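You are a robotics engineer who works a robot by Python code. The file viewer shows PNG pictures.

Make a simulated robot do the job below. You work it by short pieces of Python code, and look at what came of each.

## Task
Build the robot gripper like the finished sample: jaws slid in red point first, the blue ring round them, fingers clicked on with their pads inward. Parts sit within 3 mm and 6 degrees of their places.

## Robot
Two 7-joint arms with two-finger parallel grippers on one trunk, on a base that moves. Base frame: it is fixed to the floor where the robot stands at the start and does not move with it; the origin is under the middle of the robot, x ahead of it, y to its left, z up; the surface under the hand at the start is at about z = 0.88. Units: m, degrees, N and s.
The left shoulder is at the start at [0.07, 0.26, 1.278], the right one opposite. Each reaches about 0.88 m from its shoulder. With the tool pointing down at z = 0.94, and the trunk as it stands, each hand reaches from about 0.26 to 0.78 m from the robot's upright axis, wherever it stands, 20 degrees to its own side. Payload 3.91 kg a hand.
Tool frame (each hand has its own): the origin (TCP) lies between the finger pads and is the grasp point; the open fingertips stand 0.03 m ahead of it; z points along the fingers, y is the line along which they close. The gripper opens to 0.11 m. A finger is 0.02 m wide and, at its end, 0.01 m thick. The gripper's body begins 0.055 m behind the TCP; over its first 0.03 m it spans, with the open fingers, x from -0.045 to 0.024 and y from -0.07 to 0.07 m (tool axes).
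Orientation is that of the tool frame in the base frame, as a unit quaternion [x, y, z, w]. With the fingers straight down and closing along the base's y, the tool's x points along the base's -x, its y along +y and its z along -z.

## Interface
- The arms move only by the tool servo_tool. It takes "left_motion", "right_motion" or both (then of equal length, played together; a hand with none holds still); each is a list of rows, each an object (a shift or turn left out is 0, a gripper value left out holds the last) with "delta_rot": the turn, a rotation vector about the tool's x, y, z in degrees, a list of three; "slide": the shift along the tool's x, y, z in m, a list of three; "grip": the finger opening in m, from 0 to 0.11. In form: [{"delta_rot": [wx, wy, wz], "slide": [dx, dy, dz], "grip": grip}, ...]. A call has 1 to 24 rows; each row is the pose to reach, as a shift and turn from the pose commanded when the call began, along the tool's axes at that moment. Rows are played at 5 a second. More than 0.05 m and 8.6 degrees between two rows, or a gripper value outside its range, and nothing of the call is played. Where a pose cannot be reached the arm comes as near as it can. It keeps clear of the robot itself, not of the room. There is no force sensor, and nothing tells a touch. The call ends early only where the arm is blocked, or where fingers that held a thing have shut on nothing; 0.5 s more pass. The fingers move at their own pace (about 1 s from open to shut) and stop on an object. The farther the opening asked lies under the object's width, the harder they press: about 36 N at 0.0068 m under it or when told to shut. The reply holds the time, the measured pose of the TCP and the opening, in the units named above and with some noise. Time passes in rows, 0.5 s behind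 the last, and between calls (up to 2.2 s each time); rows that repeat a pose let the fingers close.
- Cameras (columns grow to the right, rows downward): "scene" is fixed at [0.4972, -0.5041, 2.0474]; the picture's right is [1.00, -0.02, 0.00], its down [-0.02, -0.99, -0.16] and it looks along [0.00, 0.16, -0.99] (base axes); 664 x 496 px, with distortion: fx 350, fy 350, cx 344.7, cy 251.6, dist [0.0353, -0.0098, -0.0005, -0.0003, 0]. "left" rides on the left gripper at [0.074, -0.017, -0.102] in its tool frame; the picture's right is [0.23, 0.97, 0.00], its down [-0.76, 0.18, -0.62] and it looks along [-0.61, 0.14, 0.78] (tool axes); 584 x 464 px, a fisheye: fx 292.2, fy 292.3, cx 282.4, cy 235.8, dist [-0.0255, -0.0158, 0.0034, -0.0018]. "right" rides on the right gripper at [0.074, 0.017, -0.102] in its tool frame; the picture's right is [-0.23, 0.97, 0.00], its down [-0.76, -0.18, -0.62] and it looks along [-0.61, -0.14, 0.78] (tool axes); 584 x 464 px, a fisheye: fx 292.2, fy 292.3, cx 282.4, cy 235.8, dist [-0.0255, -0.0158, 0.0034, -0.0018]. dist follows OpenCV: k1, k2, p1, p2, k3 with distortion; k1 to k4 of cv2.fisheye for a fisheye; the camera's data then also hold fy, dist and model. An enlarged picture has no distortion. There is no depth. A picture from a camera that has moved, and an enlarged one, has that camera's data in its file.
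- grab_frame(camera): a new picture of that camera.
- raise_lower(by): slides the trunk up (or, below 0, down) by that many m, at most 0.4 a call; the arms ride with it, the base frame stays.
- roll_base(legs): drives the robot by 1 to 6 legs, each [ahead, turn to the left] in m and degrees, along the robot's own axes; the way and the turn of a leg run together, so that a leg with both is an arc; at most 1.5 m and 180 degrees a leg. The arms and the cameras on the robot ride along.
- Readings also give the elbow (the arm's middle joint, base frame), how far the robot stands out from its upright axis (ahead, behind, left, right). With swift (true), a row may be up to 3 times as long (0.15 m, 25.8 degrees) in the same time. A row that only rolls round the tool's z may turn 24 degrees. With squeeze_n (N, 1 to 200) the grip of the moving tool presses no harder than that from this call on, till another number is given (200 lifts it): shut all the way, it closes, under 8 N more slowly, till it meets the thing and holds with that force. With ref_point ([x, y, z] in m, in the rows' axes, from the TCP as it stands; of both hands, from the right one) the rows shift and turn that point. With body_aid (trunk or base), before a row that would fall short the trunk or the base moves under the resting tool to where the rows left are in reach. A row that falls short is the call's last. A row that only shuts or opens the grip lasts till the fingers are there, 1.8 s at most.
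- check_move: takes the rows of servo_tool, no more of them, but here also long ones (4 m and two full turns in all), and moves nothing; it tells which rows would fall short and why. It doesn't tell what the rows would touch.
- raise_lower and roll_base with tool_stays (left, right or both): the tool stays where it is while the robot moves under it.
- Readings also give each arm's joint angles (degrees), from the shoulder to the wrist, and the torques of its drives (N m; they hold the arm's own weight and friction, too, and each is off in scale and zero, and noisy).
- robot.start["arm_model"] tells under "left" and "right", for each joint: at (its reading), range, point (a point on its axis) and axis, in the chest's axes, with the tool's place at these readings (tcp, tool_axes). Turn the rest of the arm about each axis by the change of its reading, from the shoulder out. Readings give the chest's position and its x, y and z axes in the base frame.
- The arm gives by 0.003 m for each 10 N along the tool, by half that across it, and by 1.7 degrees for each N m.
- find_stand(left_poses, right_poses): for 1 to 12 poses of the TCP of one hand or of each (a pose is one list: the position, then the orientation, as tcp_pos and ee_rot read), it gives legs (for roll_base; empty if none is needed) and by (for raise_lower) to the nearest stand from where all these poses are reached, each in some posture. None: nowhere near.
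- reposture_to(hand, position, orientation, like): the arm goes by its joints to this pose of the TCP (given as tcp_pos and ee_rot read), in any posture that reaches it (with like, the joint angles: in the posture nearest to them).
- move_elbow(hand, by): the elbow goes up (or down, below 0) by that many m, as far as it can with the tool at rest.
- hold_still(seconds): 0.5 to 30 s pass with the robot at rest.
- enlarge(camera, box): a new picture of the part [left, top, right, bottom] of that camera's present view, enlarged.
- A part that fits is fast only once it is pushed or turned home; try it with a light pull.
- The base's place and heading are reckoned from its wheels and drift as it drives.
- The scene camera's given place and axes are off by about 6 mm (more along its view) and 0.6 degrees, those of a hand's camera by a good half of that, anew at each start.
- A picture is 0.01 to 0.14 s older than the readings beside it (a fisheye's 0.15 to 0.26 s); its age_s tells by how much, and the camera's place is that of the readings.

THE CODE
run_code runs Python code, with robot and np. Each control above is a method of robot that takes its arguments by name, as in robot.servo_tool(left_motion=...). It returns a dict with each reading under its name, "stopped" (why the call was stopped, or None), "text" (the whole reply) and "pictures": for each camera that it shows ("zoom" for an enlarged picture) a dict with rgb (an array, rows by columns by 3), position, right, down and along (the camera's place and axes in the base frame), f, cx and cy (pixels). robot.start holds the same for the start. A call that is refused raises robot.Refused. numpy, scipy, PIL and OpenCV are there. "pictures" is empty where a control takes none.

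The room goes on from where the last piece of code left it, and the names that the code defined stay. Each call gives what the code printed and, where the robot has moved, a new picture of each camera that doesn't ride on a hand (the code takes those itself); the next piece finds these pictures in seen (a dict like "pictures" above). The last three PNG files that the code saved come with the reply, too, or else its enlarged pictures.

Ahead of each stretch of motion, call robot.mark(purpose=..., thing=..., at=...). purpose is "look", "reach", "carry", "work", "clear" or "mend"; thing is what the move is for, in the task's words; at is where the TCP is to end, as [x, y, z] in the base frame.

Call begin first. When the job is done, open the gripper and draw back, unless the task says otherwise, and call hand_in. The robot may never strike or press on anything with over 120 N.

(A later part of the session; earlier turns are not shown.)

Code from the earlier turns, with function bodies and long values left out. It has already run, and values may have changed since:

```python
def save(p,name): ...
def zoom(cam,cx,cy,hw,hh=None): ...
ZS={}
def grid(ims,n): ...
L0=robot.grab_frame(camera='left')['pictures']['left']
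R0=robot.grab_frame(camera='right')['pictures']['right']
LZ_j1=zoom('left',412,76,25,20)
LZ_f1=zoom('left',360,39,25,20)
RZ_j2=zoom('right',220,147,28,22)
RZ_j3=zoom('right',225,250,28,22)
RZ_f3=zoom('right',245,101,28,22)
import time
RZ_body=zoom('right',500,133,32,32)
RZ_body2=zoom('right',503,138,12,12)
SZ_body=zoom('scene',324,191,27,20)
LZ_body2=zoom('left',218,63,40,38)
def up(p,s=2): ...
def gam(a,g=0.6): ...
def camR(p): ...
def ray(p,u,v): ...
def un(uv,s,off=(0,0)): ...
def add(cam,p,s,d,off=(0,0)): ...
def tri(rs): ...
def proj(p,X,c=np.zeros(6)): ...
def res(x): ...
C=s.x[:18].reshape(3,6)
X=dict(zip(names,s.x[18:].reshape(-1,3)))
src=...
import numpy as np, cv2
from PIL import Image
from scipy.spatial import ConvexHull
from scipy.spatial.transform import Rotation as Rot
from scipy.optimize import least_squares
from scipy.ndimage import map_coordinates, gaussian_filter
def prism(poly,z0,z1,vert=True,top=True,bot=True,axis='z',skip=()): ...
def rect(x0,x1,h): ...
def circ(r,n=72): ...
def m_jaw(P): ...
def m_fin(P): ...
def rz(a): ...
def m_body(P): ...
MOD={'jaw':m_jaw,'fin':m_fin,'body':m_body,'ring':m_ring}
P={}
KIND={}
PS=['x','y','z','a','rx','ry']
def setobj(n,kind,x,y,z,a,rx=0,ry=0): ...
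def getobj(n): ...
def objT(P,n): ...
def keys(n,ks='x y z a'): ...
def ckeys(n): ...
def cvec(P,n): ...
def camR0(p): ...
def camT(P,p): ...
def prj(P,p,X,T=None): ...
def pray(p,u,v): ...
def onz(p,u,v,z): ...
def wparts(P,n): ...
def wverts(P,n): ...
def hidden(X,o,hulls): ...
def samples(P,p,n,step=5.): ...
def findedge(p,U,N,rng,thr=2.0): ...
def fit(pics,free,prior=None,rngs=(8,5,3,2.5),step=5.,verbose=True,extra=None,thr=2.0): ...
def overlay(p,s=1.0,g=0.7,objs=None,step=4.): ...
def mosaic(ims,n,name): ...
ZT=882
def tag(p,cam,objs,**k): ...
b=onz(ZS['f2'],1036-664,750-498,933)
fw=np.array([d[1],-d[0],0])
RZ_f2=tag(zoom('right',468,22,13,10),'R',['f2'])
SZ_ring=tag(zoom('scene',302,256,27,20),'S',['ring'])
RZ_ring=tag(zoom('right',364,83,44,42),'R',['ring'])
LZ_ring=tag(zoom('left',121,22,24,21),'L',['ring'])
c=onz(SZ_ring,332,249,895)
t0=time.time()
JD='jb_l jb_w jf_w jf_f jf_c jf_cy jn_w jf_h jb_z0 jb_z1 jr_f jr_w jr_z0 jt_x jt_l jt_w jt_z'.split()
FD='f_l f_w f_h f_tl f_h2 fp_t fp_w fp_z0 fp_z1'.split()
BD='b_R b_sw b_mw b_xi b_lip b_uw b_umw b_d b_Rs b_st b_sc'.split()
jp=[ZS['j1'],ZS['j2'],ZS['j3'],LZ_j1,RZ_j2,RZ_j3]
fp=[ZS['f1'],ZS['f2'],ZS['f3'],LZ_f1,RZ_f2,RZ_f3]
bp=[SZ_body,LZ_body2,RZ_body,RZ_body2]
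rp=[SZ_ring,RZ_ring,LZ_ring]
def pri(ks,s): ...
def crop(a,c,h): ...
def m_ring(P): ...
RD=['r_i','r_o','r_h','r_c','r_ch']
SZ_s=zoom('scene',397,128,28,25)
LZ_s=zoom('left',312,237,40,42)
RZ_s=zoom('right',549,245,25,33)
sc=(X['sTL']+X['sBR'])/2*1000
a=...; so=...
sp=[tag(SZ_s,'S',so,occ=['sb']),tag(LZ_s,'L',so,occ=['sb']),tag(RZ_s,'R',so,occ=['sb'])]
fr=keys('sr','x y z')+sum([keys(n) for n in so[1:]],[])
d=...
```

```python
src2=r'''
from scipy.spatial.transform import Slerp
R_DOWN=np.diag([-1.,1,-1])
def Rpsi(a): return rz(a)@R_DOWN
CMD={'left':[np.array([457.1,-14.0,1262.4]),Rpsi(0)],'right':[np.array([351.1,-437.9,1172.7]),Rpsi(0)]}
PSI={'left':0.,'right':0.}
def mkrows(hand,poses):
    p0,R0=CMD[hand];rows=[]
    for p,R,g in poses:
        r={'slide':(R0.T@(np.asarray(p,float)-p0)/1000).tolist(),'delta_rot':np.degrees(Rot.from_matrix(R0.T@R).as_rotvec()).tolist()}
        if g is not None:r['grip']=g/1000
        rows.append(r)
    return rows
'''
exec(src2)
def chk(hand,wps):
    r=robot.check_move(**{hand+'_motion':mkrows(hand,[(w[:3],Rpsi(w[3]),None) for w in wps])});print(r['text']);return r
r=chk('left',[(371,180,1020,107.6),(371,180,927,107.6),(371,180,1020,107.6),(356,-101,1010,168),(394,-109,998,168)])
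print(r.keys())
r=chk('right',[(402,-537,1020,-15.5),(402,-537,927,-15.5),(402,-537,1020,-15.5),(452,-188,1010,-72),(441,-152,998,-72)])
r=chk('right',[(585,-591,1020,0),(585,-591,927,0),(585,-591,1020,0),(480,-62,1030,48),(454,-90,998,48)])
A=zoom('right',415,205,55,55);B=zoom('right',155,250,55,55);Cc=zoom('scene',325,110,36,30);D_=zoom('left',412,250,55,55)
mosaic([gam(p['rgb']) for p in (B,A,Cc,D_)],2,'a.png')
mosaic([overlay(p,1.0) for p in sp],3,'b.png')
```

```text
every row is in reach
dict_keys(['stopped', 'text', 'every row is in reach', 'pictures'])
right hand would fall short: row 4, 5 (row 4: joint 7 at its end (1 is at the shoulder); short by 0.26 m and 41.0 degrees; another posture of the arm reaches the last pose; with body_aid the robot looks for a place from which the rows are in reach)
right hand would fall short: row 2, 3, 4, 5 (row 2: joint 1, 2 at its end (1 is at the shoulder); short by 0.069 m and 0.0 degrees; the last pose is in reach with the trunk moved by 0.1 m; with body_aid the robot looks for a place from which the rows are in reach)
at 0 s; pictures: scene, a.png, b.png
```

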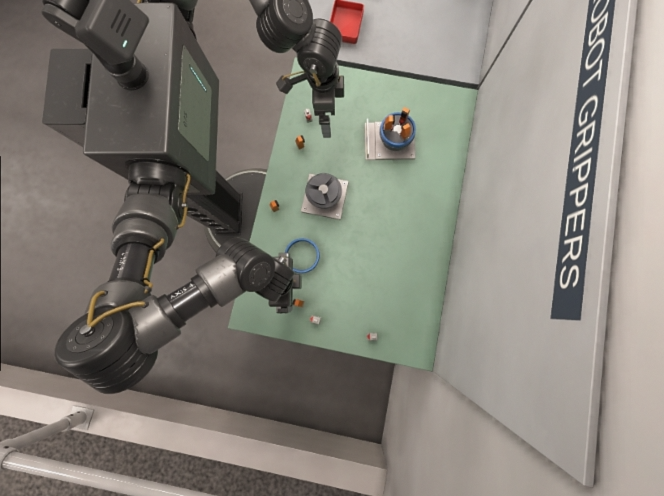

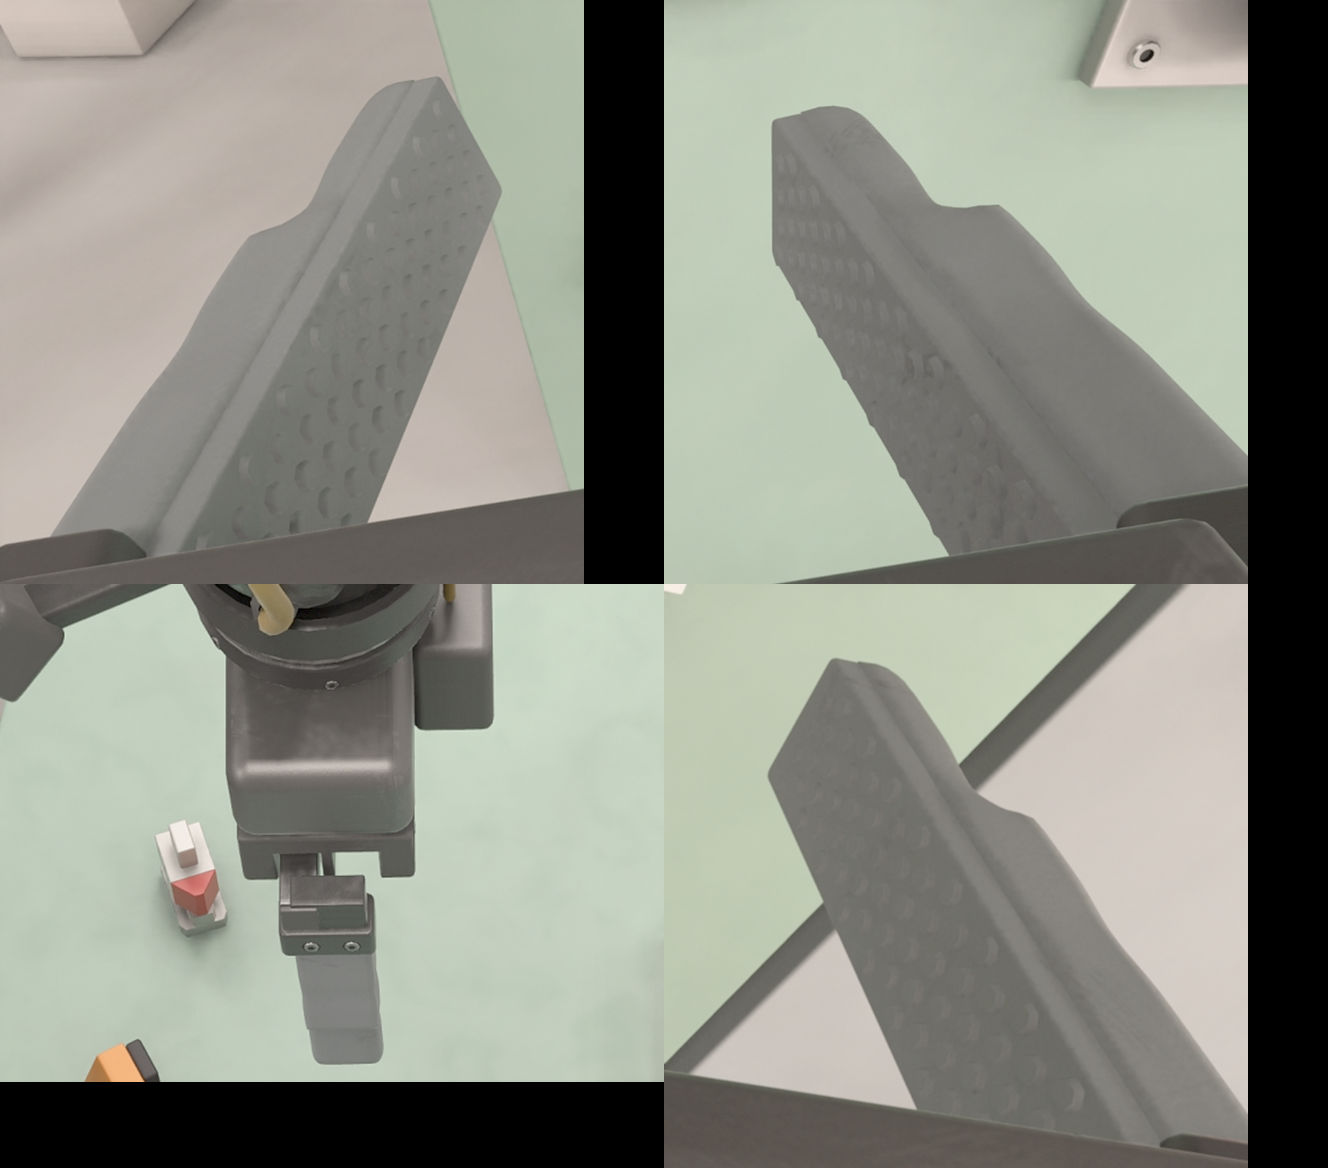

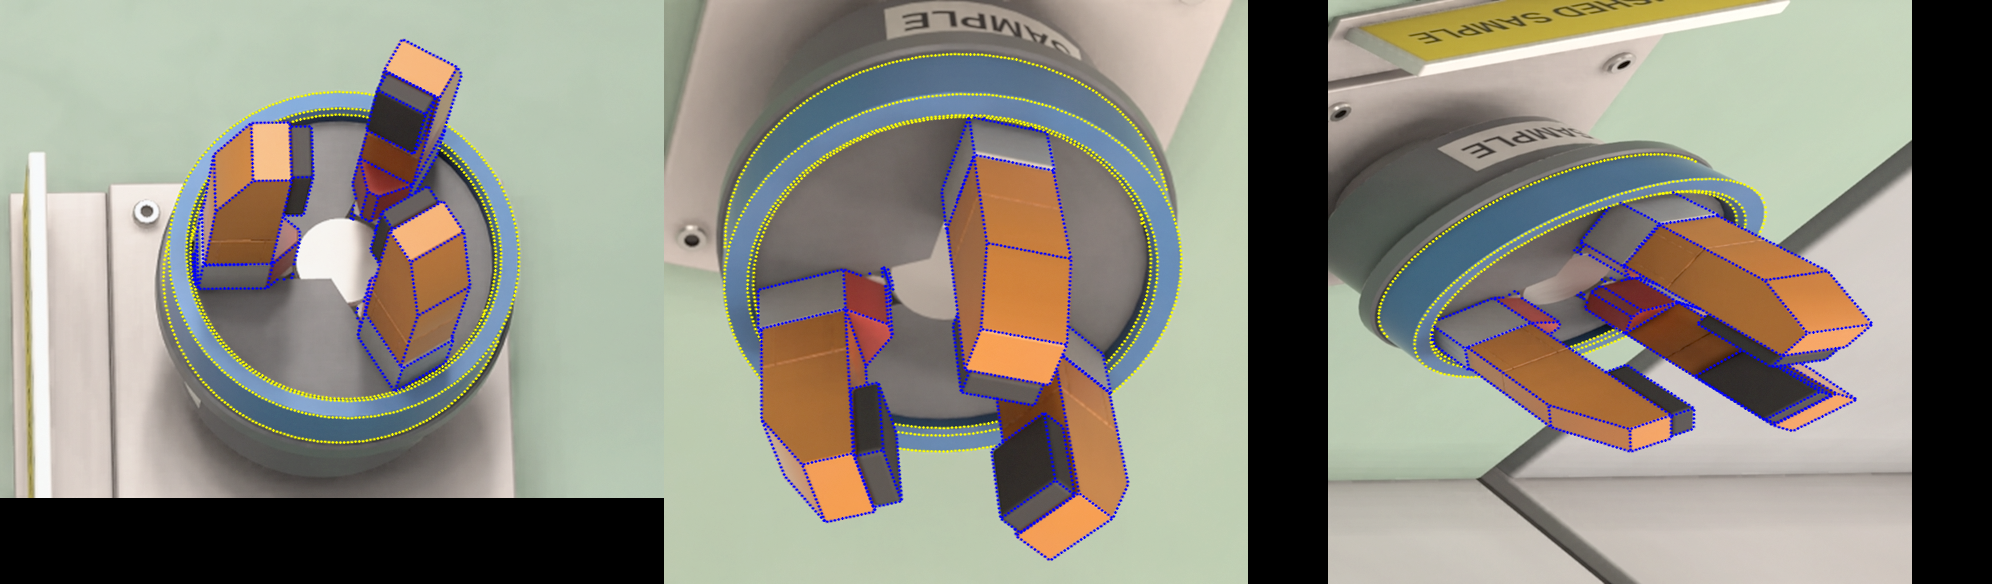

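```python
AM=robot.start['arm_model']
def fk(hand,q):
    m=AM[hand];R=np.eye(3);t=np.zeros(3);pts=[];ax=[]
    for i in range(7):
        a=np.array(m['axis'][i]);a/=np.linalg.norm(a);p=np.array(m['point'][i])
        pts.append(R@p+t);ax.append(R@a)
        Ri=Rot.from_rotvec(a*np.radians(q[i]-m['at'][i])).as_matrix()
        t=t+R@(p-Ri@p);R=R@Ri
    return R@np.array(m['tcp'])+t,R@np.array(m['tool_axes']).T,np.array(pts),np.array(ax)
def ik(hand,p,Rt,q0,cz=1.278,cen=0.0,it=80):
    lim=np.array(AM[hand]['range']);q=np.array(q0,float);pt=np.array(p)/1000-[0,0,cz];mid=lim.mean(1);hw=(lim[:,1]-lim[:,0])/2
    for k in range(it):
        t,R,pts,ax=fk(hand,q);e=np.r_[pt-t,0.3*Rot.from_matrix(Rt@R.T).as_rotvec()]
        J=np.vstack([np.cross(ax,t-pts).T,0.3*ax.T]);Ji=J.T@np.linalg.inv(J@J.T+1e-4*np.eye(6))
        dq=Ji@e
        if cen and k<it-8: u=(q-mid)/hw;dq+=(np.eye(7)-Ji@J)@(-cen*u**7)
        q=np.clip(q+np.degrees(dq).clip(-15,15),lim[:,0],lim[:,1])
    return q,np.linalg.norm(e),np.min(np.minimum(q-lim[:,0],lim[:,1]-q)),pts[3]+[0,0,cz]
rng=np.random.default_rng(0)
def sols(hand,w,cz=1.278,n=14):
    lim=np.array(AM[hand]['range']);out=[]
    for i in range(n):
        q0=AM[hand]['at'] if i==0 else rng.uniform(lim[:,0],lim[:,1])
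        q,e,m,el=ik(hand,w[:3],Rpsi(w[3]),q0,cz,0.15)
        if e<1e-3 and not any(np.abs(q-o[0]).max()<30 for o in out):out.append((q,m,el,i))
    print(hand,w,cz)
    for q,m,el,i in out:print('   ',i,q.round(0),round(m),el.round(2))
for w in [(402,-537,927,-15.5),(585,-591,927,0),(454,-90,998,48),(441,-152,998,108),(258,-157,935,26)]:
    sols('right',w)
sols('right',(585,-591,927,0),1.178)
```

```text
right (402, -537, 927, -15.5) 1.278
    0 [-55. 121.  11. 106. -40.   5. 142.] 11 [ 0.25 -0.58  1.37]
right (585, -591, 927, 0) 1.278
    5 [  53.   26.    3.   42.   60. -105.  -82.] 10 [ 0.36 -0.43  1.1 ]
    6 [  86.   41. -117.   32.  -71.   23.   86.] 13 [ 0.37 -0.49  1.25]
    8 [  84.   27.  114.   23.   77.   17. -142.] 7 [ 0.39 -0.45  1.23]
    9 [ 57.  34.  25.  28. -74. -95.  33.] 10 [ 0.34 -0.48  1.14]
right (454, -90, 998, 48) 1.278
    5 [ 103.   12. -113.  111.  -67.    5.  140.] 17 [ 0.44 -0.31  1.35]
right (441, -152, 998, 108) 1.278
    3 [ 105.   21. -115.  119.  -66.    3.   78.] 18 [ 0.43 -0.37  1.36]
right (258, -157, 935, 26) 1.278
right (585, -591, 927, 0) 1.178
    0 [-65. 142.  13.  60. -40.  45. 119.] 1 [ 0.36 -0.49  1.28]
    4 [ 101.   43. -126.   41.  -77.   26.   88.] 7 [ 0.36 -0.5   1.22]
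at 0 s; pictures: none, as the robot has not moved
```

```python
def seq(hand,ws,q0,cz=1.278):
    q=np.array(q0,float);prev=None
    for nm,w in ws:
        w=np.array(w,float)
        for s_ in ([1] if prev is None else np.linspace(0,1,5)[1:]):
            ww=w if prev is None else prev+(w-prev)*s_
            q,e,m,el=ik(hand,ww[:3],Rpsi(ww[3]),q,cz,0.15,40)
        prev=w;print(nm,w,q.round(0),'err %.4f'%e,'margin',round(m),el.round(2))
WR=[('j2 up',(402,-537,1030,-15.5)),('j2',(402,-537,927,-15.5)),('C out',(480,-62,1000,48)),('C',(454,-90,998,48)),('j3',(585,-591,927,180)),('B out',(452,-188,1000,108)),('B',(441,-152,998,108)),('ring',(353,-378,923,0)),('ring',(445,-170,996,20)),('f3',(347,-482,935,-16)),('C',(454,-90,1040,48))]
seq('right',WR,[110,50,-120,90,-60,10,120])
WL=[('j1',(371,180,927,107.6)),('A out',(356,-101,1000,168)),('A',(394,-109,998,168)),('f1',(344,71,935,207)),('A',(394,-109,1040,168)),('f2',(258,-157,935,206)),('B',(441,-152,1040,288)),('f2',(258,-157,935,26)),('B',(441,-152,1040,108))]
seq('left',WL,AM['left']['at'])
seq('right',[('f2',(258,-157,935,206)),('B',(441,-152,1040,288)),('B',(441,-152,998,288)),('j2',(402,-537,927,344.5)),('j3',(585,-591,927,360))],[100,20,-115,120,-60,10,-30])
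```

```text
j2 up [ 402.  -537.  1030.   -15.5] [ 119.   75. -123.  108.  -83.    5.  136.] err 0.0000 margin 1 [ 0.18 -0.62  1.32]
j2 [ 402.  -537.   927.   -15.5] [  89.   75. -107.  102.  -72.   -4.  132.] err 0.0000 margin 12 [ 0.2  -0.62  1.27]
C out [ 480.  -62. 1000.   48.] [ 103.    7. -112.  102.  -67.    8.  136.] err 0.0000 margin 17 [ 0.44 -0.28  1.35]
C [454. -90. 998.  48.] [ 103.   12. -113.  111.  -67.    5.  140.] err 0.0000 margin 17 [ 0.44 -0.31  1.35]
j3 [ 585. -591.  927.  180.] [  87.   41. -120.   34.  -69.   25.  -92.] err 0.0000 margin 15 [ 0.37 -0.49  1.25]
B out [ 452. -188. 1000.  108.] [ 105.   26. -116.  119.  -67.    3.   72.] err 0.0000 margin 17 [ 0.41 -0.4   1.36]
B [ 441. -152.  998.  108.] [ 105.   21. -115.  119.  -66.    3.   78.] err 0.0000 margin 18 [ 0.43 -0.37  1.36]
ring [ 353. -378.  923.    0.] [  90.   62. -114.  130.  -72.  -15.  156.] err 0.0000 margin 12 [ 0.27 -0.58  1.27]
ring [ 445. -170.  996.   20.] [ 103.   24. -113.  119.  -69.    2.  163.] err 0.0000 margin 9 [ 0.42 -0.39  1.35]
f3 [ 347. -482.  935.  -16.] [  90.   78. -108.  121.  -74.   -9.  148.] err 0.0000 margin 10 [ 0.17 -0.62  1.27]
C [ 454.  -90. 1040.   48.] [ 109.   12. -112.  113.  -66.   11.  142.] err 0.0000 margin 18 [ 0.43 -0.31  1.39]
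j1 [371.  180.  927.  107.6] [  94.   24. -118.  130.  -67.  -14.  -60.] err 0.0000 margin 14 [0.43 0.39 1.29]
A out [ 356. -101. 1000.  168.] [ 104.  -19. -107.  101.  -66.    9.   18.] err 0.0000 margin 4 [0.41 0.11 1.35]
A [ 394. -109.  998.  168.] [ 103.  -18. -109.   93.  -67.   11.    9.] err 0.0000 margin 5 [0.41 0.11 1.35]
f1 [344.  71. 935. 207.] [  96.    3. -116.  126.  -66.  -10.   57.] err 0.0000 margin 18 [0.45 0.25 1.3 ]
A [ 394. -109. 1040.  168.] [ 110.  -18. -107.   95.  -65.   17.   11.] err 0.0000 margin 5 [0.4  0.12 1.39]
f2 [ 258. -157.  935.  206.] [  86.  -23. -104.   97.  -79.   -5.   64.] err 0.0767 margin 0 [0.41 0.08 1.25]
B [ 441. -152. 1040.  288.] [ 107.  -23. -108.   74.  -69.   22.  118.] err 0.0146 margin 0 [0.39 0.09 1.37]
f2 [ 258. -157.  935.   26.] [  86.  -23. -104.   97.  -79.   -5. -116.] err 0.0770 margin 0 [0.41 0.08 1.25]
B [ 441. -152. 1040.  108.] [ 108.  -23. -109.   74.  -68.   22.  -62.] err 0.0157 margin 0 [0.39 0.09 1.37]
f2 [ 258. -157.  935.  206.] [  96.    4. -126.  144.  -65.  -27.   22.] err 0.0449 margin 0 [ 0.45 -0.26  1.3 ]
B [ 441. -152. 1040.  288.] [ 111.   21. -115.  121.  -66.    8. -100.] err 0.0000 margin 18 [ 0.41 -0.37  1.4 ]
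B [ 441. -152.  998.  288.] [ 105.   21. -115.  119.  -66.    3. -102.] err 0.0000 margin 18 [ 0.43 -0.37  1.36]
j2 [ 402.  -537.   927.   344.5] [ 122.   65. -147.  103.  -51.    9. -172.] err 0.2723 margin 0 [ 0.23 -0.6   1.35]
j3 [ 585. -591.  927.  360.] [ 133.   33. -147.   76.    4.   68. -172.] err 0.5103 margin 0 [ 0.35 -0.46  1.43]
at 0 s; pictures: none, as the robot has not moved
```

```python
src3=r'''
ST={'left':np.array([457.1,-14.0,1262.4,0,0,0.]),'right':np.array([351.1,-437.9,1172.7,0,0,0.])}
GR={'left':110.,'right':110.}
LAST={'r':robot.start};LOG=[]
def Rs(s): return Rot.from_rotvec(np.radians([s[4],s[5],0])).as_matrix()@Rpsi(s[3])
def toS(p,R,near=0):
    z=-R[:,2];ax=np.cross([0,0,1],z);n=np.linalg.norm(ax);v=ax/max(n,1e-12)*np.arctan2(n,z[2])
    M=Rot.from_rotvec(v).as_matrix().T@R@R_DOWN;a=np.degrees(np.arctan2(M[1,0],M[0,0]));a+=360*round((near-a)/360)
    return np.r_[p,a,np.degrees(v[:2])]
def reading(hand,r=None):
    r=r or LAST['r'];return toS(np.array(r[hand+'_tcp_pos'])*1000,Rot.from_quat(r[hand+'_ee_rot']).as_matrix(),ST[hand][3])
def pad6(w): return np.r_[np.asarray(w,float),np.zeros(6-len(w))]
def path(hand,wps,v=42.,w=8.2,rad=60.,nmin=1,ramp=3,ramp_end=None):
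    W=[ST[hand].copy()]+[pad6(x) for x in wps];pts=[W[0]]
    for i in range(1,len(W)-1):
        l0=np.linalg.norm((W[i]-W[i-1])[:3])+1e-9;l1=np.linalg.norm((W[i+1]-W[i])[:3])+1e-9
        r_=rad[i-1] if np.ndim(rad) else rad
        a=W[i]+(W[i-1]-W[i])*min(r_/l0,0.8 if i==1 else .5);b=W[i]+(W[i+1]-W[i])*min(r_/l1,0.8 if i==len(W)-2 else .5)
        pts+=[(1-t)**2*a+2*t*(1-t)*W[i]+t*t*b for t in np.linspace(0,1,15)]
    pts.append(W[-1]);pts=np.array(pts);d=np.diff(pts,axis=0)
    c=np.r_[0,np.cumsum(np.maximum(np.linalg.norm(d[:,:3],axis=1)/v,np.linalg.norm(d[:,3:],axis=1)/w)+1e-9)]
    n=nmin;re=ramp_end or ramp
    while True:
        k=np.arange(n)+.5;sp=np.minimum(1,np.minimum(k/ramp+.1,(n-k)/re+.05))
        if sp.sum()>=c[-1]:break
        n+=1
    u=np.cumsum(sp)/sp.sum()*c[-1]
    return np.stack([np.interp(u,c,pts[:,j]) for j in range(6)],1)
def rows_of(hand,S,G):
    CMD[hand]=[ST[hand][:3].copy(),Rs(ST[hand])]
    return mkrows(hand,[(s[:3],Rs(s),g) for s,g in zip(S,G)])
def play(hand,S,G=None,check=True,**kw):
    G=list(G) if G is not None else [None]*len(S)
    assert len(S)<=24,len(S)
    rows=rows_of(hand,S,G)
    if check:
        c=robot.check_move(**{hand+'_motion':rows})
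        assert 'every row is in reach' in c['text'],c['text']
    r=robot.servo_tool(**{hand+'_motion':rows},**kw);LAST['r']=r
    ST[hand]=np.array(S[-1],float)
    for g in G:
        if g is not None:GR[hand]=g
    LOG.append((hand,ST[hand].copy(),r))
    print(hand,'t',r['t'],'cmd',ST[hand].round(2),'read-cmd',(reading(hand)-ST[hand]).round(2),'w',r[hand+'_width'],'stopped',r['stopped'],'chest z',r['chest position'][2])
    if r['stopped']:print(r['text']);raise RuntimeError('stopped')
    return r
def go(hand,wps,grip=None,then=None,kw={},**k):
    S=list(path(hand,wps,**k));G=[None]*len(S)
    if grip is not None:G[0]=grip
    if then is not None:S.append(S[-1]);G.append(then)
    return play(hand,S,G,**kw)
def mark(purpose,thing,at): robot.mark(purpose=purpose,thing=thing,at=[round(float(x)/1000,4) for x in at[:3]])
CAMN={'L':'left','R':'right','S':'scene'};SHOTS={};PICS=[]
def rawproj(fr,X):
    R,o=camT(P,fr);Y=(np.atleast_2d(X)-o)@R
    if fr['cam']=='S':
        x=Y[:,:2]/Y[:,2:];r2=(x**2).sum(1,keepdims=True);x=x*(1+0.0353*r2-0.0098*r2**2)
    else:
        r=np.linalg.norm(Y[:,:2],axis=1);th=np.arctan2(r,Y[:,2]);k=fr['dist']
        x=Y[:,:2]/r[:,None]*(th*(1+k[0]*th**2+k[1]*th**4+k[2]*th**6+k[3]*th**8))[:,None]
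    return x*fr['f']+[fr['cx'],fr['cy']]
def frame(cam):
    p=robot.grab_frame(camera=CAMN[cam])['pictures'][CAMN[cam]];p['cam']=cam;return p
def handboxes(hand):
    s=reading(hand);R=Rs(s);w=LAST['r'][hand+'_width']*500;out=[]
    def box(x0,x1,y0,y1,z0,z1): return np.array([[x,y,z] for x in(x0,x1) for y in(y0,y1) for z in(z0,z1)])@R.T+s[:3]
    for g in(1,-1): out+=[box(-11.5,11.5,g*(w+.3),g*(w+11),10,31),box(-12,12,g*(w+.3),g*(w+17),-55,10)]
    return out+[box(-45,25,-70,70,-130,-54)]
def look(cam,objs,focus=None,m=6,occ=(),pts=None,keep=True):
    fr=frame(cam);Xs=np.vstack([wverts(P,n) for n in (focus or objs)]) if pts is None else np.array(pts)
    if pts is None and any(KIND[n]=='body' for n in (focus or objs)):Xs=Xs[Xs[:,2]>940]
    U=rawproj(fr,Xs);H,W=fr['rgb'].shape[:2];lo=np.maximum(U.min(0)-m,0);hi=np.minimum(U.max(0)+m,[W,H])
    p=robot.enlarge(camera=CAMN[cam],box=[int(lo[0]),int(lo[1]),int(hi[0]),int(hi[1])])['pictures']['zoom']
    p.update(cam=cam,objs=list(objs),occ=list(occ),xocc=handboxes('left')+handboxes('right'))
    if cam!='S':
        n='%s%.1f'%(cam,LAST['r']['t']);p.update(shot=n,tcp=reading(CAMN[cam])[:3]);SHOTS[n]=(reading(CAMN[cam]),ST[CAMN[cam]].copy())
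    if keep:PICS.append(p)
    return p
'''
exec(src3);open('mot.py','w').write(src2+src3)
P['j1.z']=882.; fit([ZS['j1'],LZ_j1],keys('j1','x y a'),rngs=(10,5,3))
j=getobj('j1');tg=[j[0],j[1],985,j[3]+180]
mark('reach','jaw',[j[0],j[1],927])
r=go('left',[[j[0],j[1],1070,j[3]+180-8],tg],grip=44,rad=90)
print(r['text'])
f=frame('L');p1=look('L',['j1'],m=25)
mosaic([f['rgb'],overlay(p1)],2,'a.png')
```

```text
n 795 median|r| 0.83 j1.x=371.20(0.02) j1.y=181.87(0.03) j1.a=-72.43(0.12)
left t 3.9 cmd [371.2  181.87 985.   107.57   0.     0.  ] read-cmd [ 1.1   0.83 -1.9  -0.08 -0.14 -0.18] w 0.0434 stopped None chest z 1.2779
t: 3.9
left_tcp_pos: [0.3723, 0.1827, 0.9831]
left_ee_rot: [0.806, -0.591, 0.002, 0.0]
left_width: 0.0434
left_joint angles: [109.8, 20.5, -126.8, 135.1, -56.0, -6.3, -55.9]
left_joint torques: [18.94, -0.6, 5.35, 0.98, -0.15, -0.12, 0.08]
left_elbow: [0.4189, 0.3678, 1.3856]
right_tcp_pos: [0.3516, -0.4382, 1.1721]
right_ee_rot: [0.0, 1.0, 0.001, 0.0]
right_width: 0.1099
right_joint angles: [-11.0, 127.7, 15.5, 131.7, -64.5, 27.6, 147.1]
right_joint torques: [8.9, 13.05, 5.32, -4.37, -0.05, 0.14, 0.02]
right_elbow: [0.1457, -0.5522, 1.5052]
left joints allow a turn about the tool's z of: [110.0, -220.0]
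trunk travel left (down, up): [-0.788, 0.152]
robot x, y, heading: [0.0017, -0.0012, 0.1]
stands out: [0.483, 0.284, 0.448, 0.638]
chest position: [0.0001, 0.0009, 1.2779]
chest axes: [[1.0, 0.0, 0.0], [0.0, 1.0, 0.0], [0.0, 0.0, 1.0]]
at 4 s; pictures: scene, a.png
```

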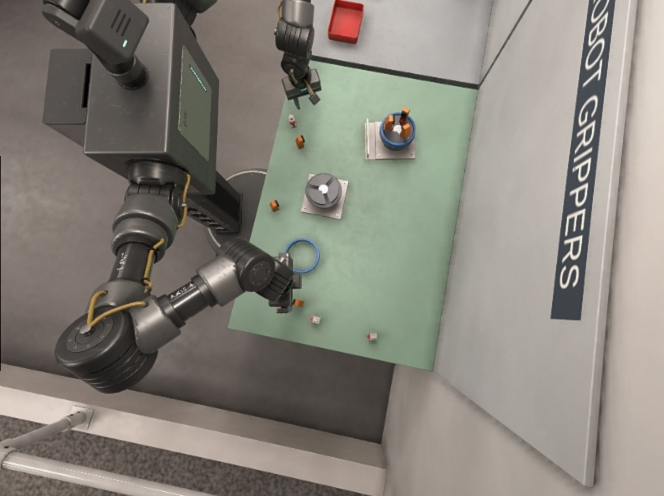

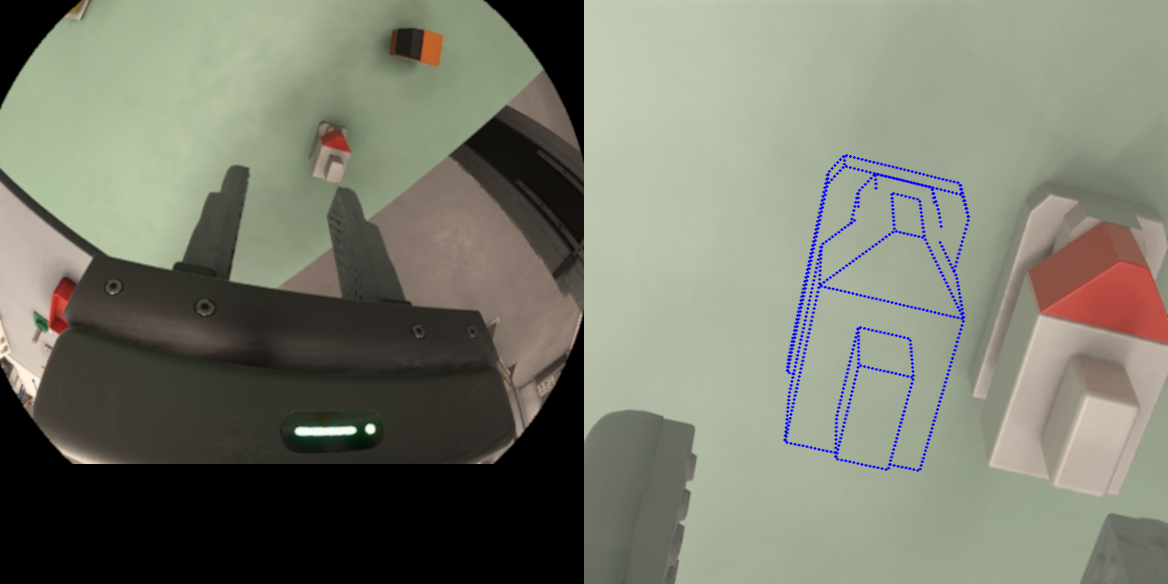

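```python
f=frame('L');z=zoom('scene',296,122,30,24);z['cam']='S'
ims=[f['rgb'],z['rgb']]
for n in ['f1','f2','f3','j2','j3','ring','body']:
    old=getobj(n);p=look('S',[n],keep=False);fit([p],keys(n,'x y' if n=='ring' else 'x y a'),verbose=False,rngs=(6,3),step=8);print(n,(getobj(n)-old).round(2));setobj(n,KIND[n],*old)
mosaic(ims,2,'a.png')
```

```text
f1 [-0.18 -0.13  0.    0.18  0.    0.  ]
f2 [-0.22  0.14  0.    0.17  0.    0.  ]
f3 [ 0.21 -0.09  0.    0.13  0.    0.  ]
j2 [ 0.   -0.04  0.   -0.15  0.    0.  ]
j3 [ 0.03 -0.05  0.   -0.22  0.    0.  ]
ring [-0.18  0.05  0.    0.    0.    0.  ]
body [-0.14  0.01  0.    0.07  0.    0.  ]
at 4 s; pictures: a.png
```

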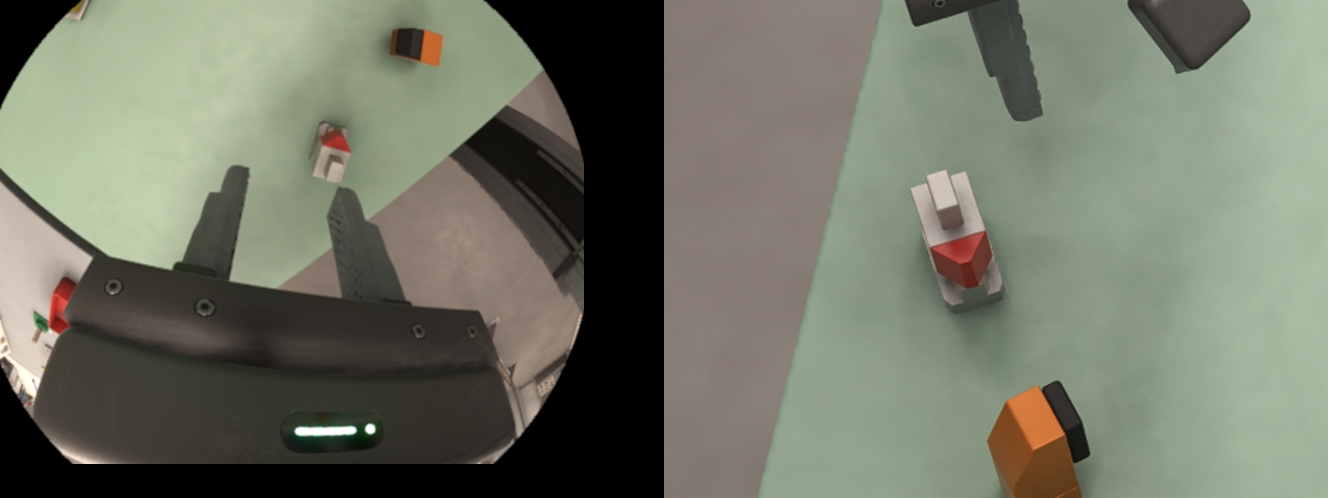

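```python
r=robot.hold_still(seconds=0.5);LAST['r']=r;print(r['t'],reading('left')-ST['left'],reading('right')-ST['right'])
f=frame('L');z2=zoom('scene',296,122,30,24);z2['cam']='S';print(f['age_s'],z2['age_s'])
mosaic([f['rgb'],z2['rgb']],2,'a.png')
```

```text
4.5 [ 1.5978  0.6326 -1.5    -0.0762 -0.1356 -0.1849] [ 0.5 -0.4 -0.6  0.   0.  -0. ]
0.202 0.12
at 5 s; pictures: scene, a.png
```

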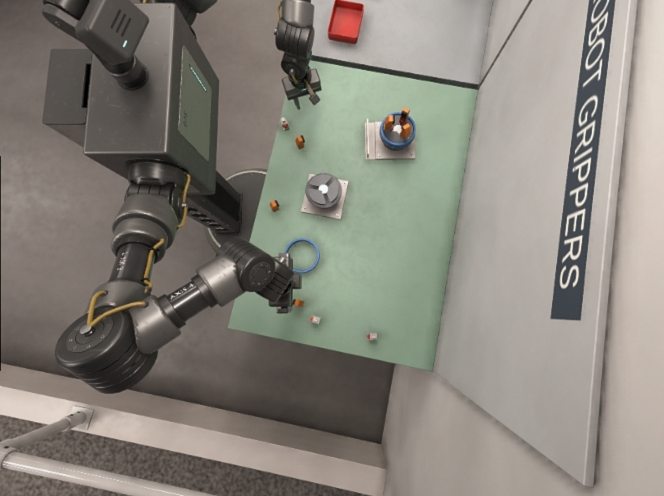

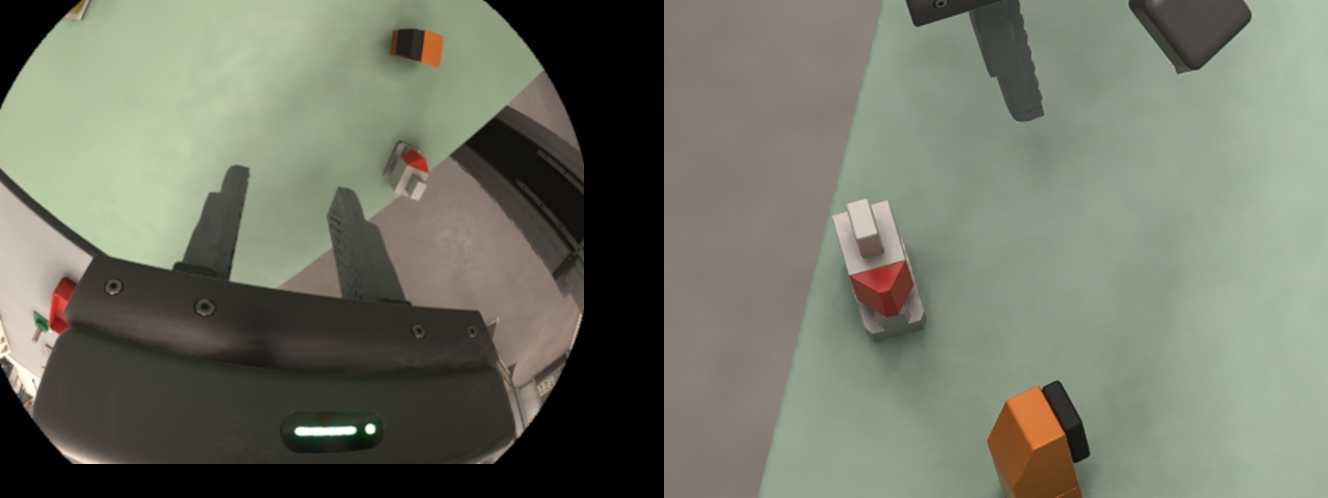

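```python
setobj('j1old','jaw',*getobj('j1'));ZS['j1']['objs']=['j1old'];LZ_j1['objs']=['j1old'];PICS.clear()
c=onz(z2,863-664,218,882+42);setobj('j1','jaw',c[0],c[1],882,-72.4)
ps=look('S',['j1']);fit([ps],keys('j1','x y a'))
g=getobj('j1')
pl=look('L',['j1'],m=10);fit([pl],keys('j1','x y a'),rngs=(25,14,8,4));fit([pl],keys('j1','x y z a'),rngs=(8,4,3))
old=getobj('f1');pf=look('L',['f1'],m=8);fit([pf],keys('f1','x y a'),rngs=(25,14,8,4));fit([pf],keys('f1','x y z a'),rngs=(8,4,3));print(old)
pg=zoom('left',295,220,85,70)
mosaic([overlay(pl,1.1),overlay(pf,1.1),gam(up(pg,1.1))],3,'a.png')
gL=getobj('j1');fL=getobj('f1');setobj('f1','fin',*old);setobj('j1','jaw',*g)
r=chk('left',[(g[0],g[1],975,107.6),(g[0],g[1],927,107.6),(g[0],g[1],1020,107.6),(356,-101,1010,168),(394,-109,998,168)]) if not CMD.update(left=[ST['left'][:3].copy(),Rs(ST['left'])]) else 0
```

```text
n 375 median|r| 0.48 j1.x=288.04(0.04) j1.y=151.03(0.05) j1.a=-73.95(0.19)
n 698 median|r| 1.09 j1.x=286.41(0.02) j1.y=148.67(0.02) j1.a=-74.13(0.09)
n 696 median|r| 0.64 j1.x=287.37(0.09) j1.y=148.48(0.02) j1.z=883.48(0.14) j1.a=-73.92(0.10)
n 550 median|r| 1.22 f1.x=342.89(0.02) f1.y=69.93(0.02) f1.a=28.16(0.09)
n 513 median|r| 0.65 f1.x=342.02(0.07) f1.y=69.50(0.04) f1.z=880.96(0.17) f1.a=27.91(0.10)
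[343.7551  71.2679 882.8649  27.0394   0.       0.    ]
left hand would fall short: row 1, 3, 4 (row 1: joint 3, 4 at its end (1 is at the shoulder); short by 0.02 m and 0.0 degrees; another posture of the arm reaches the last pose; with body_aid the robot looks for a place from which the rows are in reach)
at 5 s; pictures: scene, a.png
```

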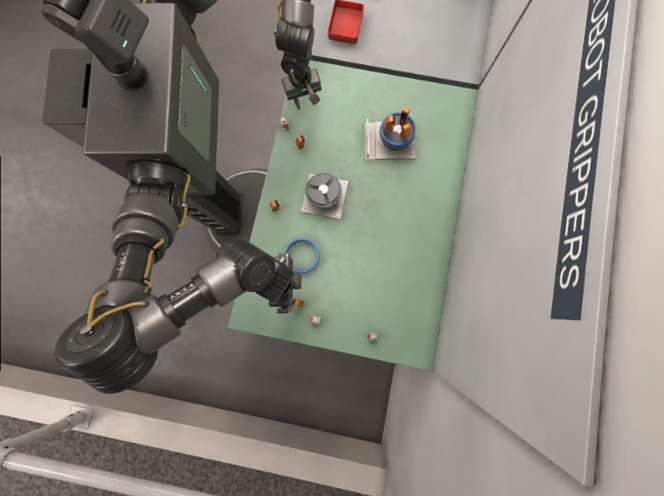

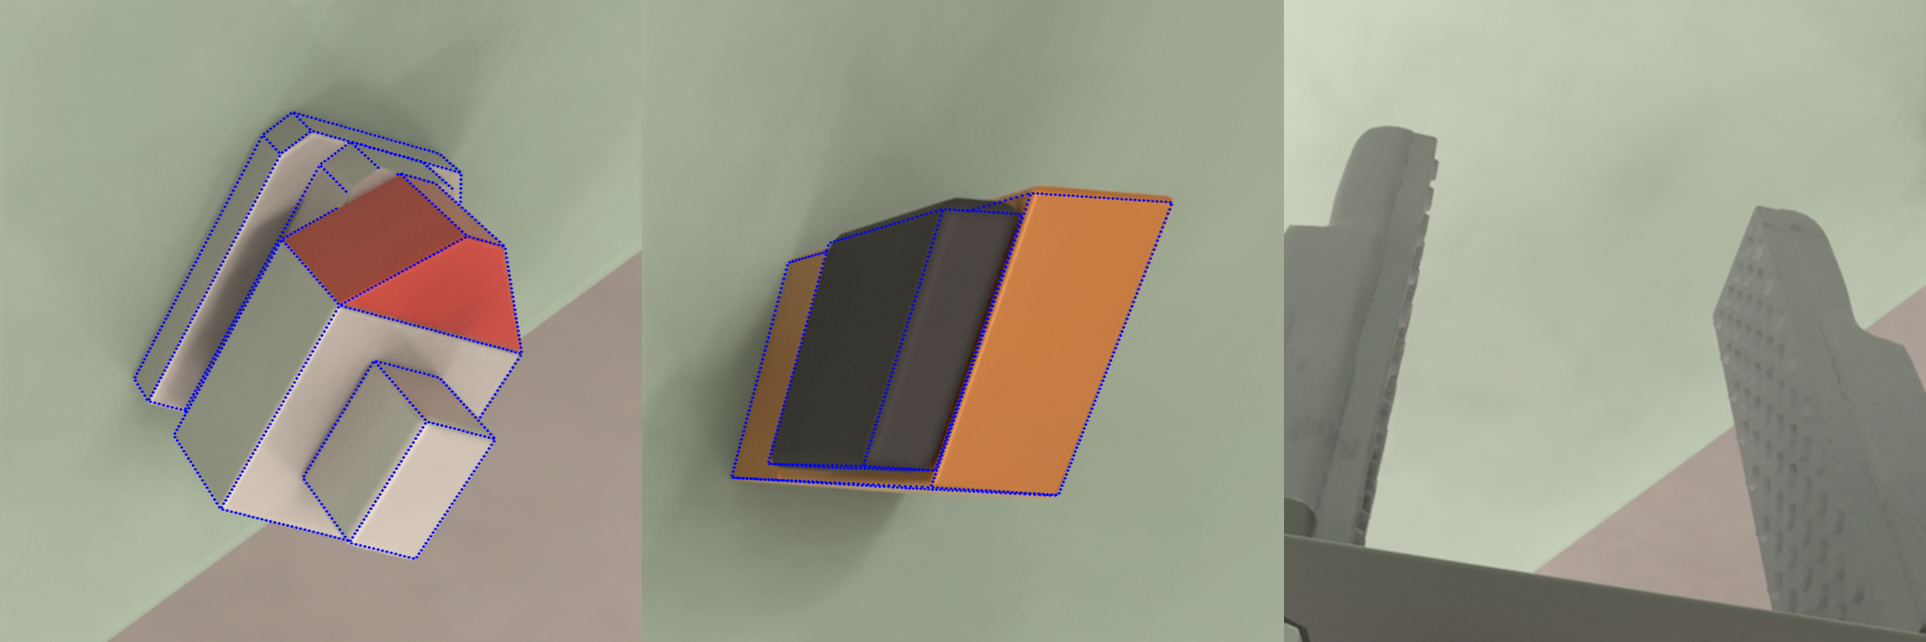

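```python
def chk(hand,wps,**k):
    S=path(hand,wps,**k)
    if len(S)>24:S=S[np.linspace(0,len(S)-1,24).round().astype(int)]
    r=robot.check_move(**{hand+'_motion':rows_of(hand,S,[None]*len(S))});print(len(S),r['text']);return S
S=chk('left',[(295,121,968,106),(287,148,928,106)],rad=15,v=20)
S=chk('left',[(295,121,968,106),(287,148,928,106),(287.3,147,934,106),(300,100,985,106),(356,-101,1010,168)],rad=2,v=30)
for cz in (1.278,1.31,1.34,1.37):
    print(cz)
    seq('left',[('j1',(287,148,927,106)),('j1',(287,148,975,106))],LAST['r']['left_joint angles'],cz)
    seq('right',[('f2',(258,-157,935,206)),('f2',(258,-157,980,206)),('j3',(585,-591,927,180))],[100,20,-115,120,-60,10,-30],cz)
```

```text
10 every row is in reach
18 every row is in reach
1.278
j1 [287. 148. 927. 106.] [  94.    9. -123.  143.  -66.  -23.  -35.] err 0.0000 margin 1 [0.45 0.29 1.29]
j1 [287. 148. 975. 106.] [ 104.    8. -121.  144.  -62.  -16.  -32.] err 0.0330 margin 0 [0.44 0.29 1.35]
f2 [ 258. -157.  935.  206.] [  96.    4. -126.  144.  -65.  -27.   22.] err 0.0449 margin 0 [ 0.45 -0.26  1.3 ]
f2 [ 258. -157.  980.  206.] [ 106.    4. -124.  144.  -60.  -20.   24.] err 0.0865 margin 0 [ 0.44 -0.26  1.37]
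j3 [ 585. -591.  927.  180.] [  87.   41. -118.   33.  -70.   24.  -93.] err 0.0000 margin 14 [ 0.37 -0.49  1.25]
1.31
j1 [287. 148. 927. 106.] [  88.   10. -123.  139.  -68.  -26.  -39.] err 0.0000 margin 5 [0.45 0.3  1.28]
j1 [287. 148. 975. 106.] [  97.    8. -122.  144.  -65.  -20.  -34.] err 0.0071 margin 0 [0.45 0.29 1.34]
f2 [ 258. -157.  935.  206.] [  89.    6. -127.  144.  -68.  -31.   18.] err 0.0098 margin 0 [ 0.45 -0.27  1.28]
f2 [ 258. -157.  980.  206.] [  99.    4. -126.  144.  -63.  -25.   23.] err 0.0580 margin 0 [ 0.45 -0.26  1.35]
j3 [ 585. -591.  927.  180.] [  82.   38. -120.   27.  -67.   27.  -94.] err 0.0000 margin 17 [ 0.38 -0.47  1.25]
1.34
j1 [287. 148. 927. 106.] [  82.   11. -123.  135.  -69.  -30.  -44.] err 0.0000 margin 9 [0.44 0.31 1.27]
j1 [287. 148. 975. 106.] [  91.    9. -123.  141.  -67.  -24.  -37.] err 0.0000 margin 3 [0.45 0.29 1.33]
f2 [ 258. -157.  935.  206.] [  83.    8. -127.  141.  -70.  -33.   13.] err 0.0000 margin 3 [ 0.44 -0.29  1.27]
f2 [ 258. -157.  980.  206.] [  92.    5. -127.  144.  -66.  -29.   20.] err 0.0267 margin 0 [ 0.45 -0.27  1.33]
j3 [ 585. -591.  927.  180.] [  79.   35. -126.   23.  -61.   34.  -90.] err 0.0000 margin 21 [ 0.38 -0.46  1.26]
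1.37
j1 [287. 148. 927. 106.] [  77.   13. -123.  130.  -69.  -32.  -50.] err 0.0000 margin 14 [0.43 0.32 1.27]
j1 [287. 148. 975. 106.] [  85.   10. -123.  137.  -69.  -28.  -41.] err 0.0000 margin 7 [0.44 0.3  1.32]
f2 [ 258. -157.  935.  206.] [  77.   10. -126.  136.  -70.  -36.    7.] err 0.0000 margin 8 [ 0.43 -0.3   1.27]
f2 [ 258. -157.  980.  206.] [  86.    7. -127.  143.  -69.  -32.   16.] err 0.0000 margin 1 [ 0.45 -0.28  1.32]
j3 [ 585. -591.  927.  180.] [  75.   33. -135.   20.  -51.   41.  -82.] err 0.0000 margin 12 [ 0.38 -0.45  1.26]
at 5 s; pictures: scene
```

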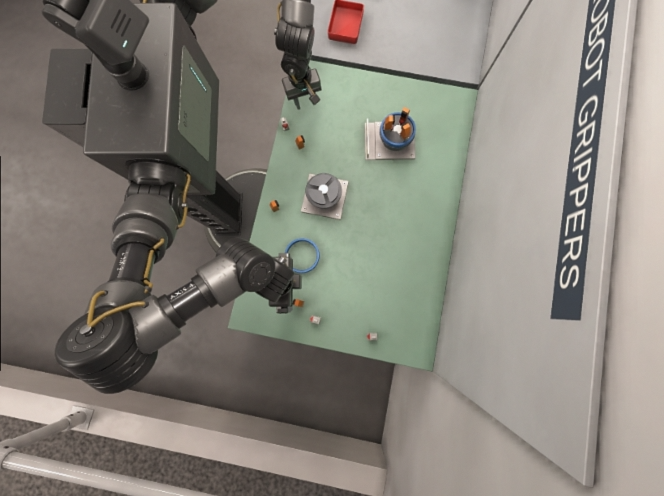

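```python
seq('right',WR,[110,50,-120,90,-60,10,120],1.368)
seq('left',WL[1:5],LAST['r']['left_joint angles'],1.368)
def pq(w): return [x/1000 for x in w[:3]]+Rot.from_matrix(Rpsi(w[3])).as_quat().tolist()
r=robot.find_stand(left_poses=[pq(w) for w in [(287,148,927,106),(287,148,985,106),(356,-101,1000,168),(394,-109,1060,168),(344,71,935,207)]],right_poses=[pq(w) for w in [(585,-591,927,180),(258,-157,935,206),(258,-157,975,206),(480,-62,1000,48),(347,-482,935,164)]]);print(r['text'])
```

```text
j2 up [ 402.  -537.  1030.   -15.5] [  94.   75. -110.  103.  -73.   -3.  133.] err 0.0000 margin 11 [ 0.19 -0.62  1.37]
j2 [ 402.  -537.   927.   -15.5] [ 66.  71. -94.  93. -63.  -9. 126.] err 0.0000 margin 21 [ 0.21 -0.61  1.3 ]
C out [ 480.  -62. 1000.   48.] [  90.    7. -112.   96.  -68.   -2.  130.] err 0.0000 margin 16 [ 0.45 -0.28  1.36]
C [454. -90. 998.  48.] [  90.   11. -113.  104.  -68.   -5.  134.] err 0.0000 margin 16 [ 0.45 -0.3   1.36]
j3 [ 585. -591.  927.  180.] [  75.   33. -134.   20.  -52.   41.  -83.] err 0.0000 margin 13 [ 0.38 -0.45  1.26]
B out [ 452. -188. 1000.  108.] [  91.   26. -114.  112.  -67.   -8.   66.] err 0.0000 margin 17 [ 0.42 -0.4   1.36]
B [ 441. -152.  998.  108.] [  91.   20. -115.  112.  -67.   -8.   72.] err 0.0000 margin 17 [ 0.43 -0.36  1.36]
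ring [ 353. -378.  923.    0.] [  68.   61. -103.  119.  -66.  -24.  144.] err 0.0000 margin 18 [ 0.26 -0.57  1.28]
ring [ 445. -170.  996.   20.] [  88.   24. -112.  112.  -70.   -9.  157.] err 0.0000 margin 14 [ 0.43 -0.39  1.35]
f3 [ 347. -482.  935.  -16.] [ 65.  74. -97. 111. -63. -17. 139.] err 0.0000 margin 21 [ 0.19 -0.62  1.31]
C [ 454.  -90. 1040.   48.] [  96.   11. -113.  108.  -67.   -1.  137.] err 0.0000 margin 17 [ 0.45 -0.31  1.4 ]
A out [ 356. -101. 1000.  168.] [  89.  -19. -111.   94.  -70.   -3.   11.] err 0.0000 margin 4 [0.42 0.11 1.35]
A [ 394. -109.  998.  168.] [  88.  -19. -111.   85.  -70.    0.    2.] err 0.0000 margin 4 [0.42 0.11 1.35]
f1 [344.  71. 935. 207.] [  81.    5. -118.  116.  -67.  -21.   46.] err 0.0000 margin 17 [0.44 0.26 1.29]
A [ 394. -109. 1040.  168.] [  95.  -19. -110.   89.  -68.    5.    6.] err 0.0000 margin 4 [0.42 0.11 1.39]
legs: [[0.0, -90.0], [0.15, 0.0], [0.0, 105.0]]
by: 0.1
at 5 s; pictures: scene
```

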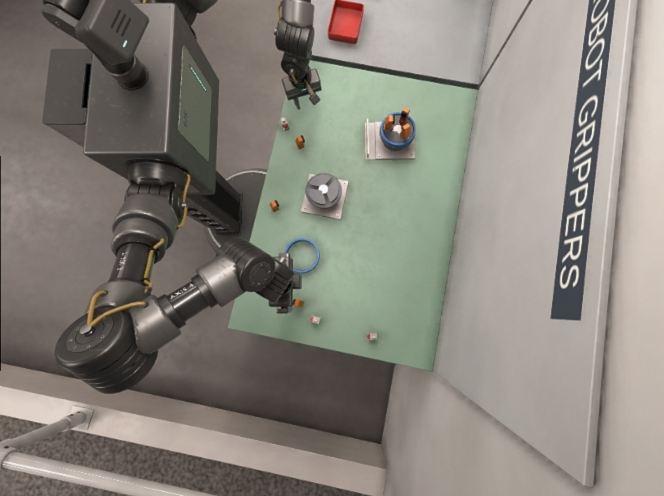

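```python
def toolray(p,hand,r,u,v):
    s=reading(hand,r);R=Rs(s);o,d=pray(p,u,v);return R.T@(o-s[:3]),R.T@d
def tipz(p,hand,r,uv,z=30):
    o,d=toolray(p,hand,r,*uv);return o+d*(z-o[2])/d[2]
D_['cam']='L';pg['cam']='L';A['cam']='R';B['cam']='R'
for nm,p,h,r_,uv in [('L110 +near',D_,'left',robot.start,(170,74)),('L110 +far',D_,'left',robot.start,(103,191)),('L43 -near',pg,'left',LAST['r'],un((1438,137),1.1,(1284,0))),('L43 +near',pg,'left',LAST['r'],un((1757,205),1.1,(1284,0))),('L43 +far',pg,'left',LAST['r'],un((1712,318),1.1,(1284,0))),
   ('R -near',B,'right',robot.start,(440,76)),('R -far',B,'right',robot.start,(503,190)),('R +near',A,'right',robot.start,(772-664,120)),('R +far',A,'right',robot.start,(772-664,254))]:
    print(nm,tipz(p,h,r_,uv).round(2),r_[h+'_width'],toolray(p,h,r_,*uv)[0].round(2),Rs(reading(h,r_)).T@(camR0(p)[1]-reading(h,r_)[:3]))
```

```text
L110 +near [10.08 58.13 30.  ] 0.1096 [  73.49  -19.15 -100.4 ] [  74.6679  -17.3465 -101.2856]
L110 +far [-9.58 58.05 30.  ] 0.1096 [  73.49  -19.15 -100.4 ] [  74.6679  -17.3465 -101.2856]
L43 -near [  8.76 -19.97  30.  ] 0.0434 [  73.34  -18.18 -102.13] [  74.5191  -16.3847 -103.0215]
L43 +near [ 8.77 26.45 30.  ] 0.0434 [  73.34  -18.18 -102.13] [  74.5191  -16.3847 -103.0215]
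L43 +far [-11.61  26.48  30.  ] 0.0434 [  73.34  -18.18 -102.13] [  74.5191  -16.3847 -103.0215]
R -near [  8.52 -57.21  30.  ] 0.1099 [  75.92   17.88 -103.86] [  73.1   16.8 -103. ]
R -far [-11.11 -57.17  30.  ] 0.1099 [  75.92   17.88 -103.86] [  73.1   16.8 -103. ]
R +near [ 8.57 56.28 30.  ] 0.1099 [  75.92   17.88 -103.86] [  73.1   16.8 -103. ]
R +far [-10.96  56.25  30.  ] 0.1099 [  75.92   17.88 -103.86] [  73.1   16.8 -103. ]
at 5 s; pictures: none, as the robot has not moved
```

```python
f=frame('R');print({k:v for k,v in f.items() if k in('position','right','down','along')});print({k:v for k,v in R0.items() if k in('position','right','down','along')})
for p,h,r_ in [(L0,'left',robot.start),(pg,'left',LAST['r']),(p1,'left',LOG[0][2]),(R0,'right',robot.start),(f,'right',LAST['r'])]:
    s_=reading(h,r_);print(Rs(s_).T@(np.array(p['position'])*1000-s_[:3]),(Rs(s_).T@camR(p)).T.ravel(), r_[h+'_ee_rot'])
```

```text
{'position': array([ 0.2785, -0.4215,  1.2751]), 'right': array([0.2286, 0.9735, 0.0018]), 'down': array([ 0.76  , -0.1796,  0.6246]), 'along': array([ 0.6084, -0.1414, -0.781 ])}
{'position': array([ 0.2784, -0.4214,  1.2752]), 'right': array([0.2286, 0.9735, 0.0018]), 'down': array([ 0.7599, -0.1796,  0.6247]), 'along': array([ 0.6085, -0.1414, -0.7809])}
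[  74.6679  -17.3465 -101.2856] [ 0.2284  0.9736  0.0034 -0.7604  0.1806 -0.6238 -0.608   0.1399  0.7815] [0.001, 1.0, 0.001, -0.001]
[  74.5191  -16.3847 -103.0215] [ 0.2276  0.9737 -0.0003 -0.7601  0.1775 -0.6251 -0.6086  0.1425  0.7805] [0.806, -0.591, 0.002, 0.0]
[  74.6697  -16.8618 -103.1199] [ 0.2283  0.9736 -0.0007 -0.76    0.1777 -0.6252 -0.6085  0.1432  0.7805] [0.806, -0.591, 0.002, 0.0]
[  73.1   16.8 -103. ] [-0.2286  0.9735 -0.0018 -0.7599 -0.1796 -0.6247 -0.6085 -0.1414  0.7809] [0.0, 1.0, 0.0, 0.0]
[  73.1   16.8 -103. ] [-0.2286  0.9735 -0.0018 -0.76   -0.1796 -0.6246 -0.6084 -0.1414  0.7809] [0.0, 1.0, 0.0, 0.0]
at 5 s; pictures: none, as the robot has not moved
```

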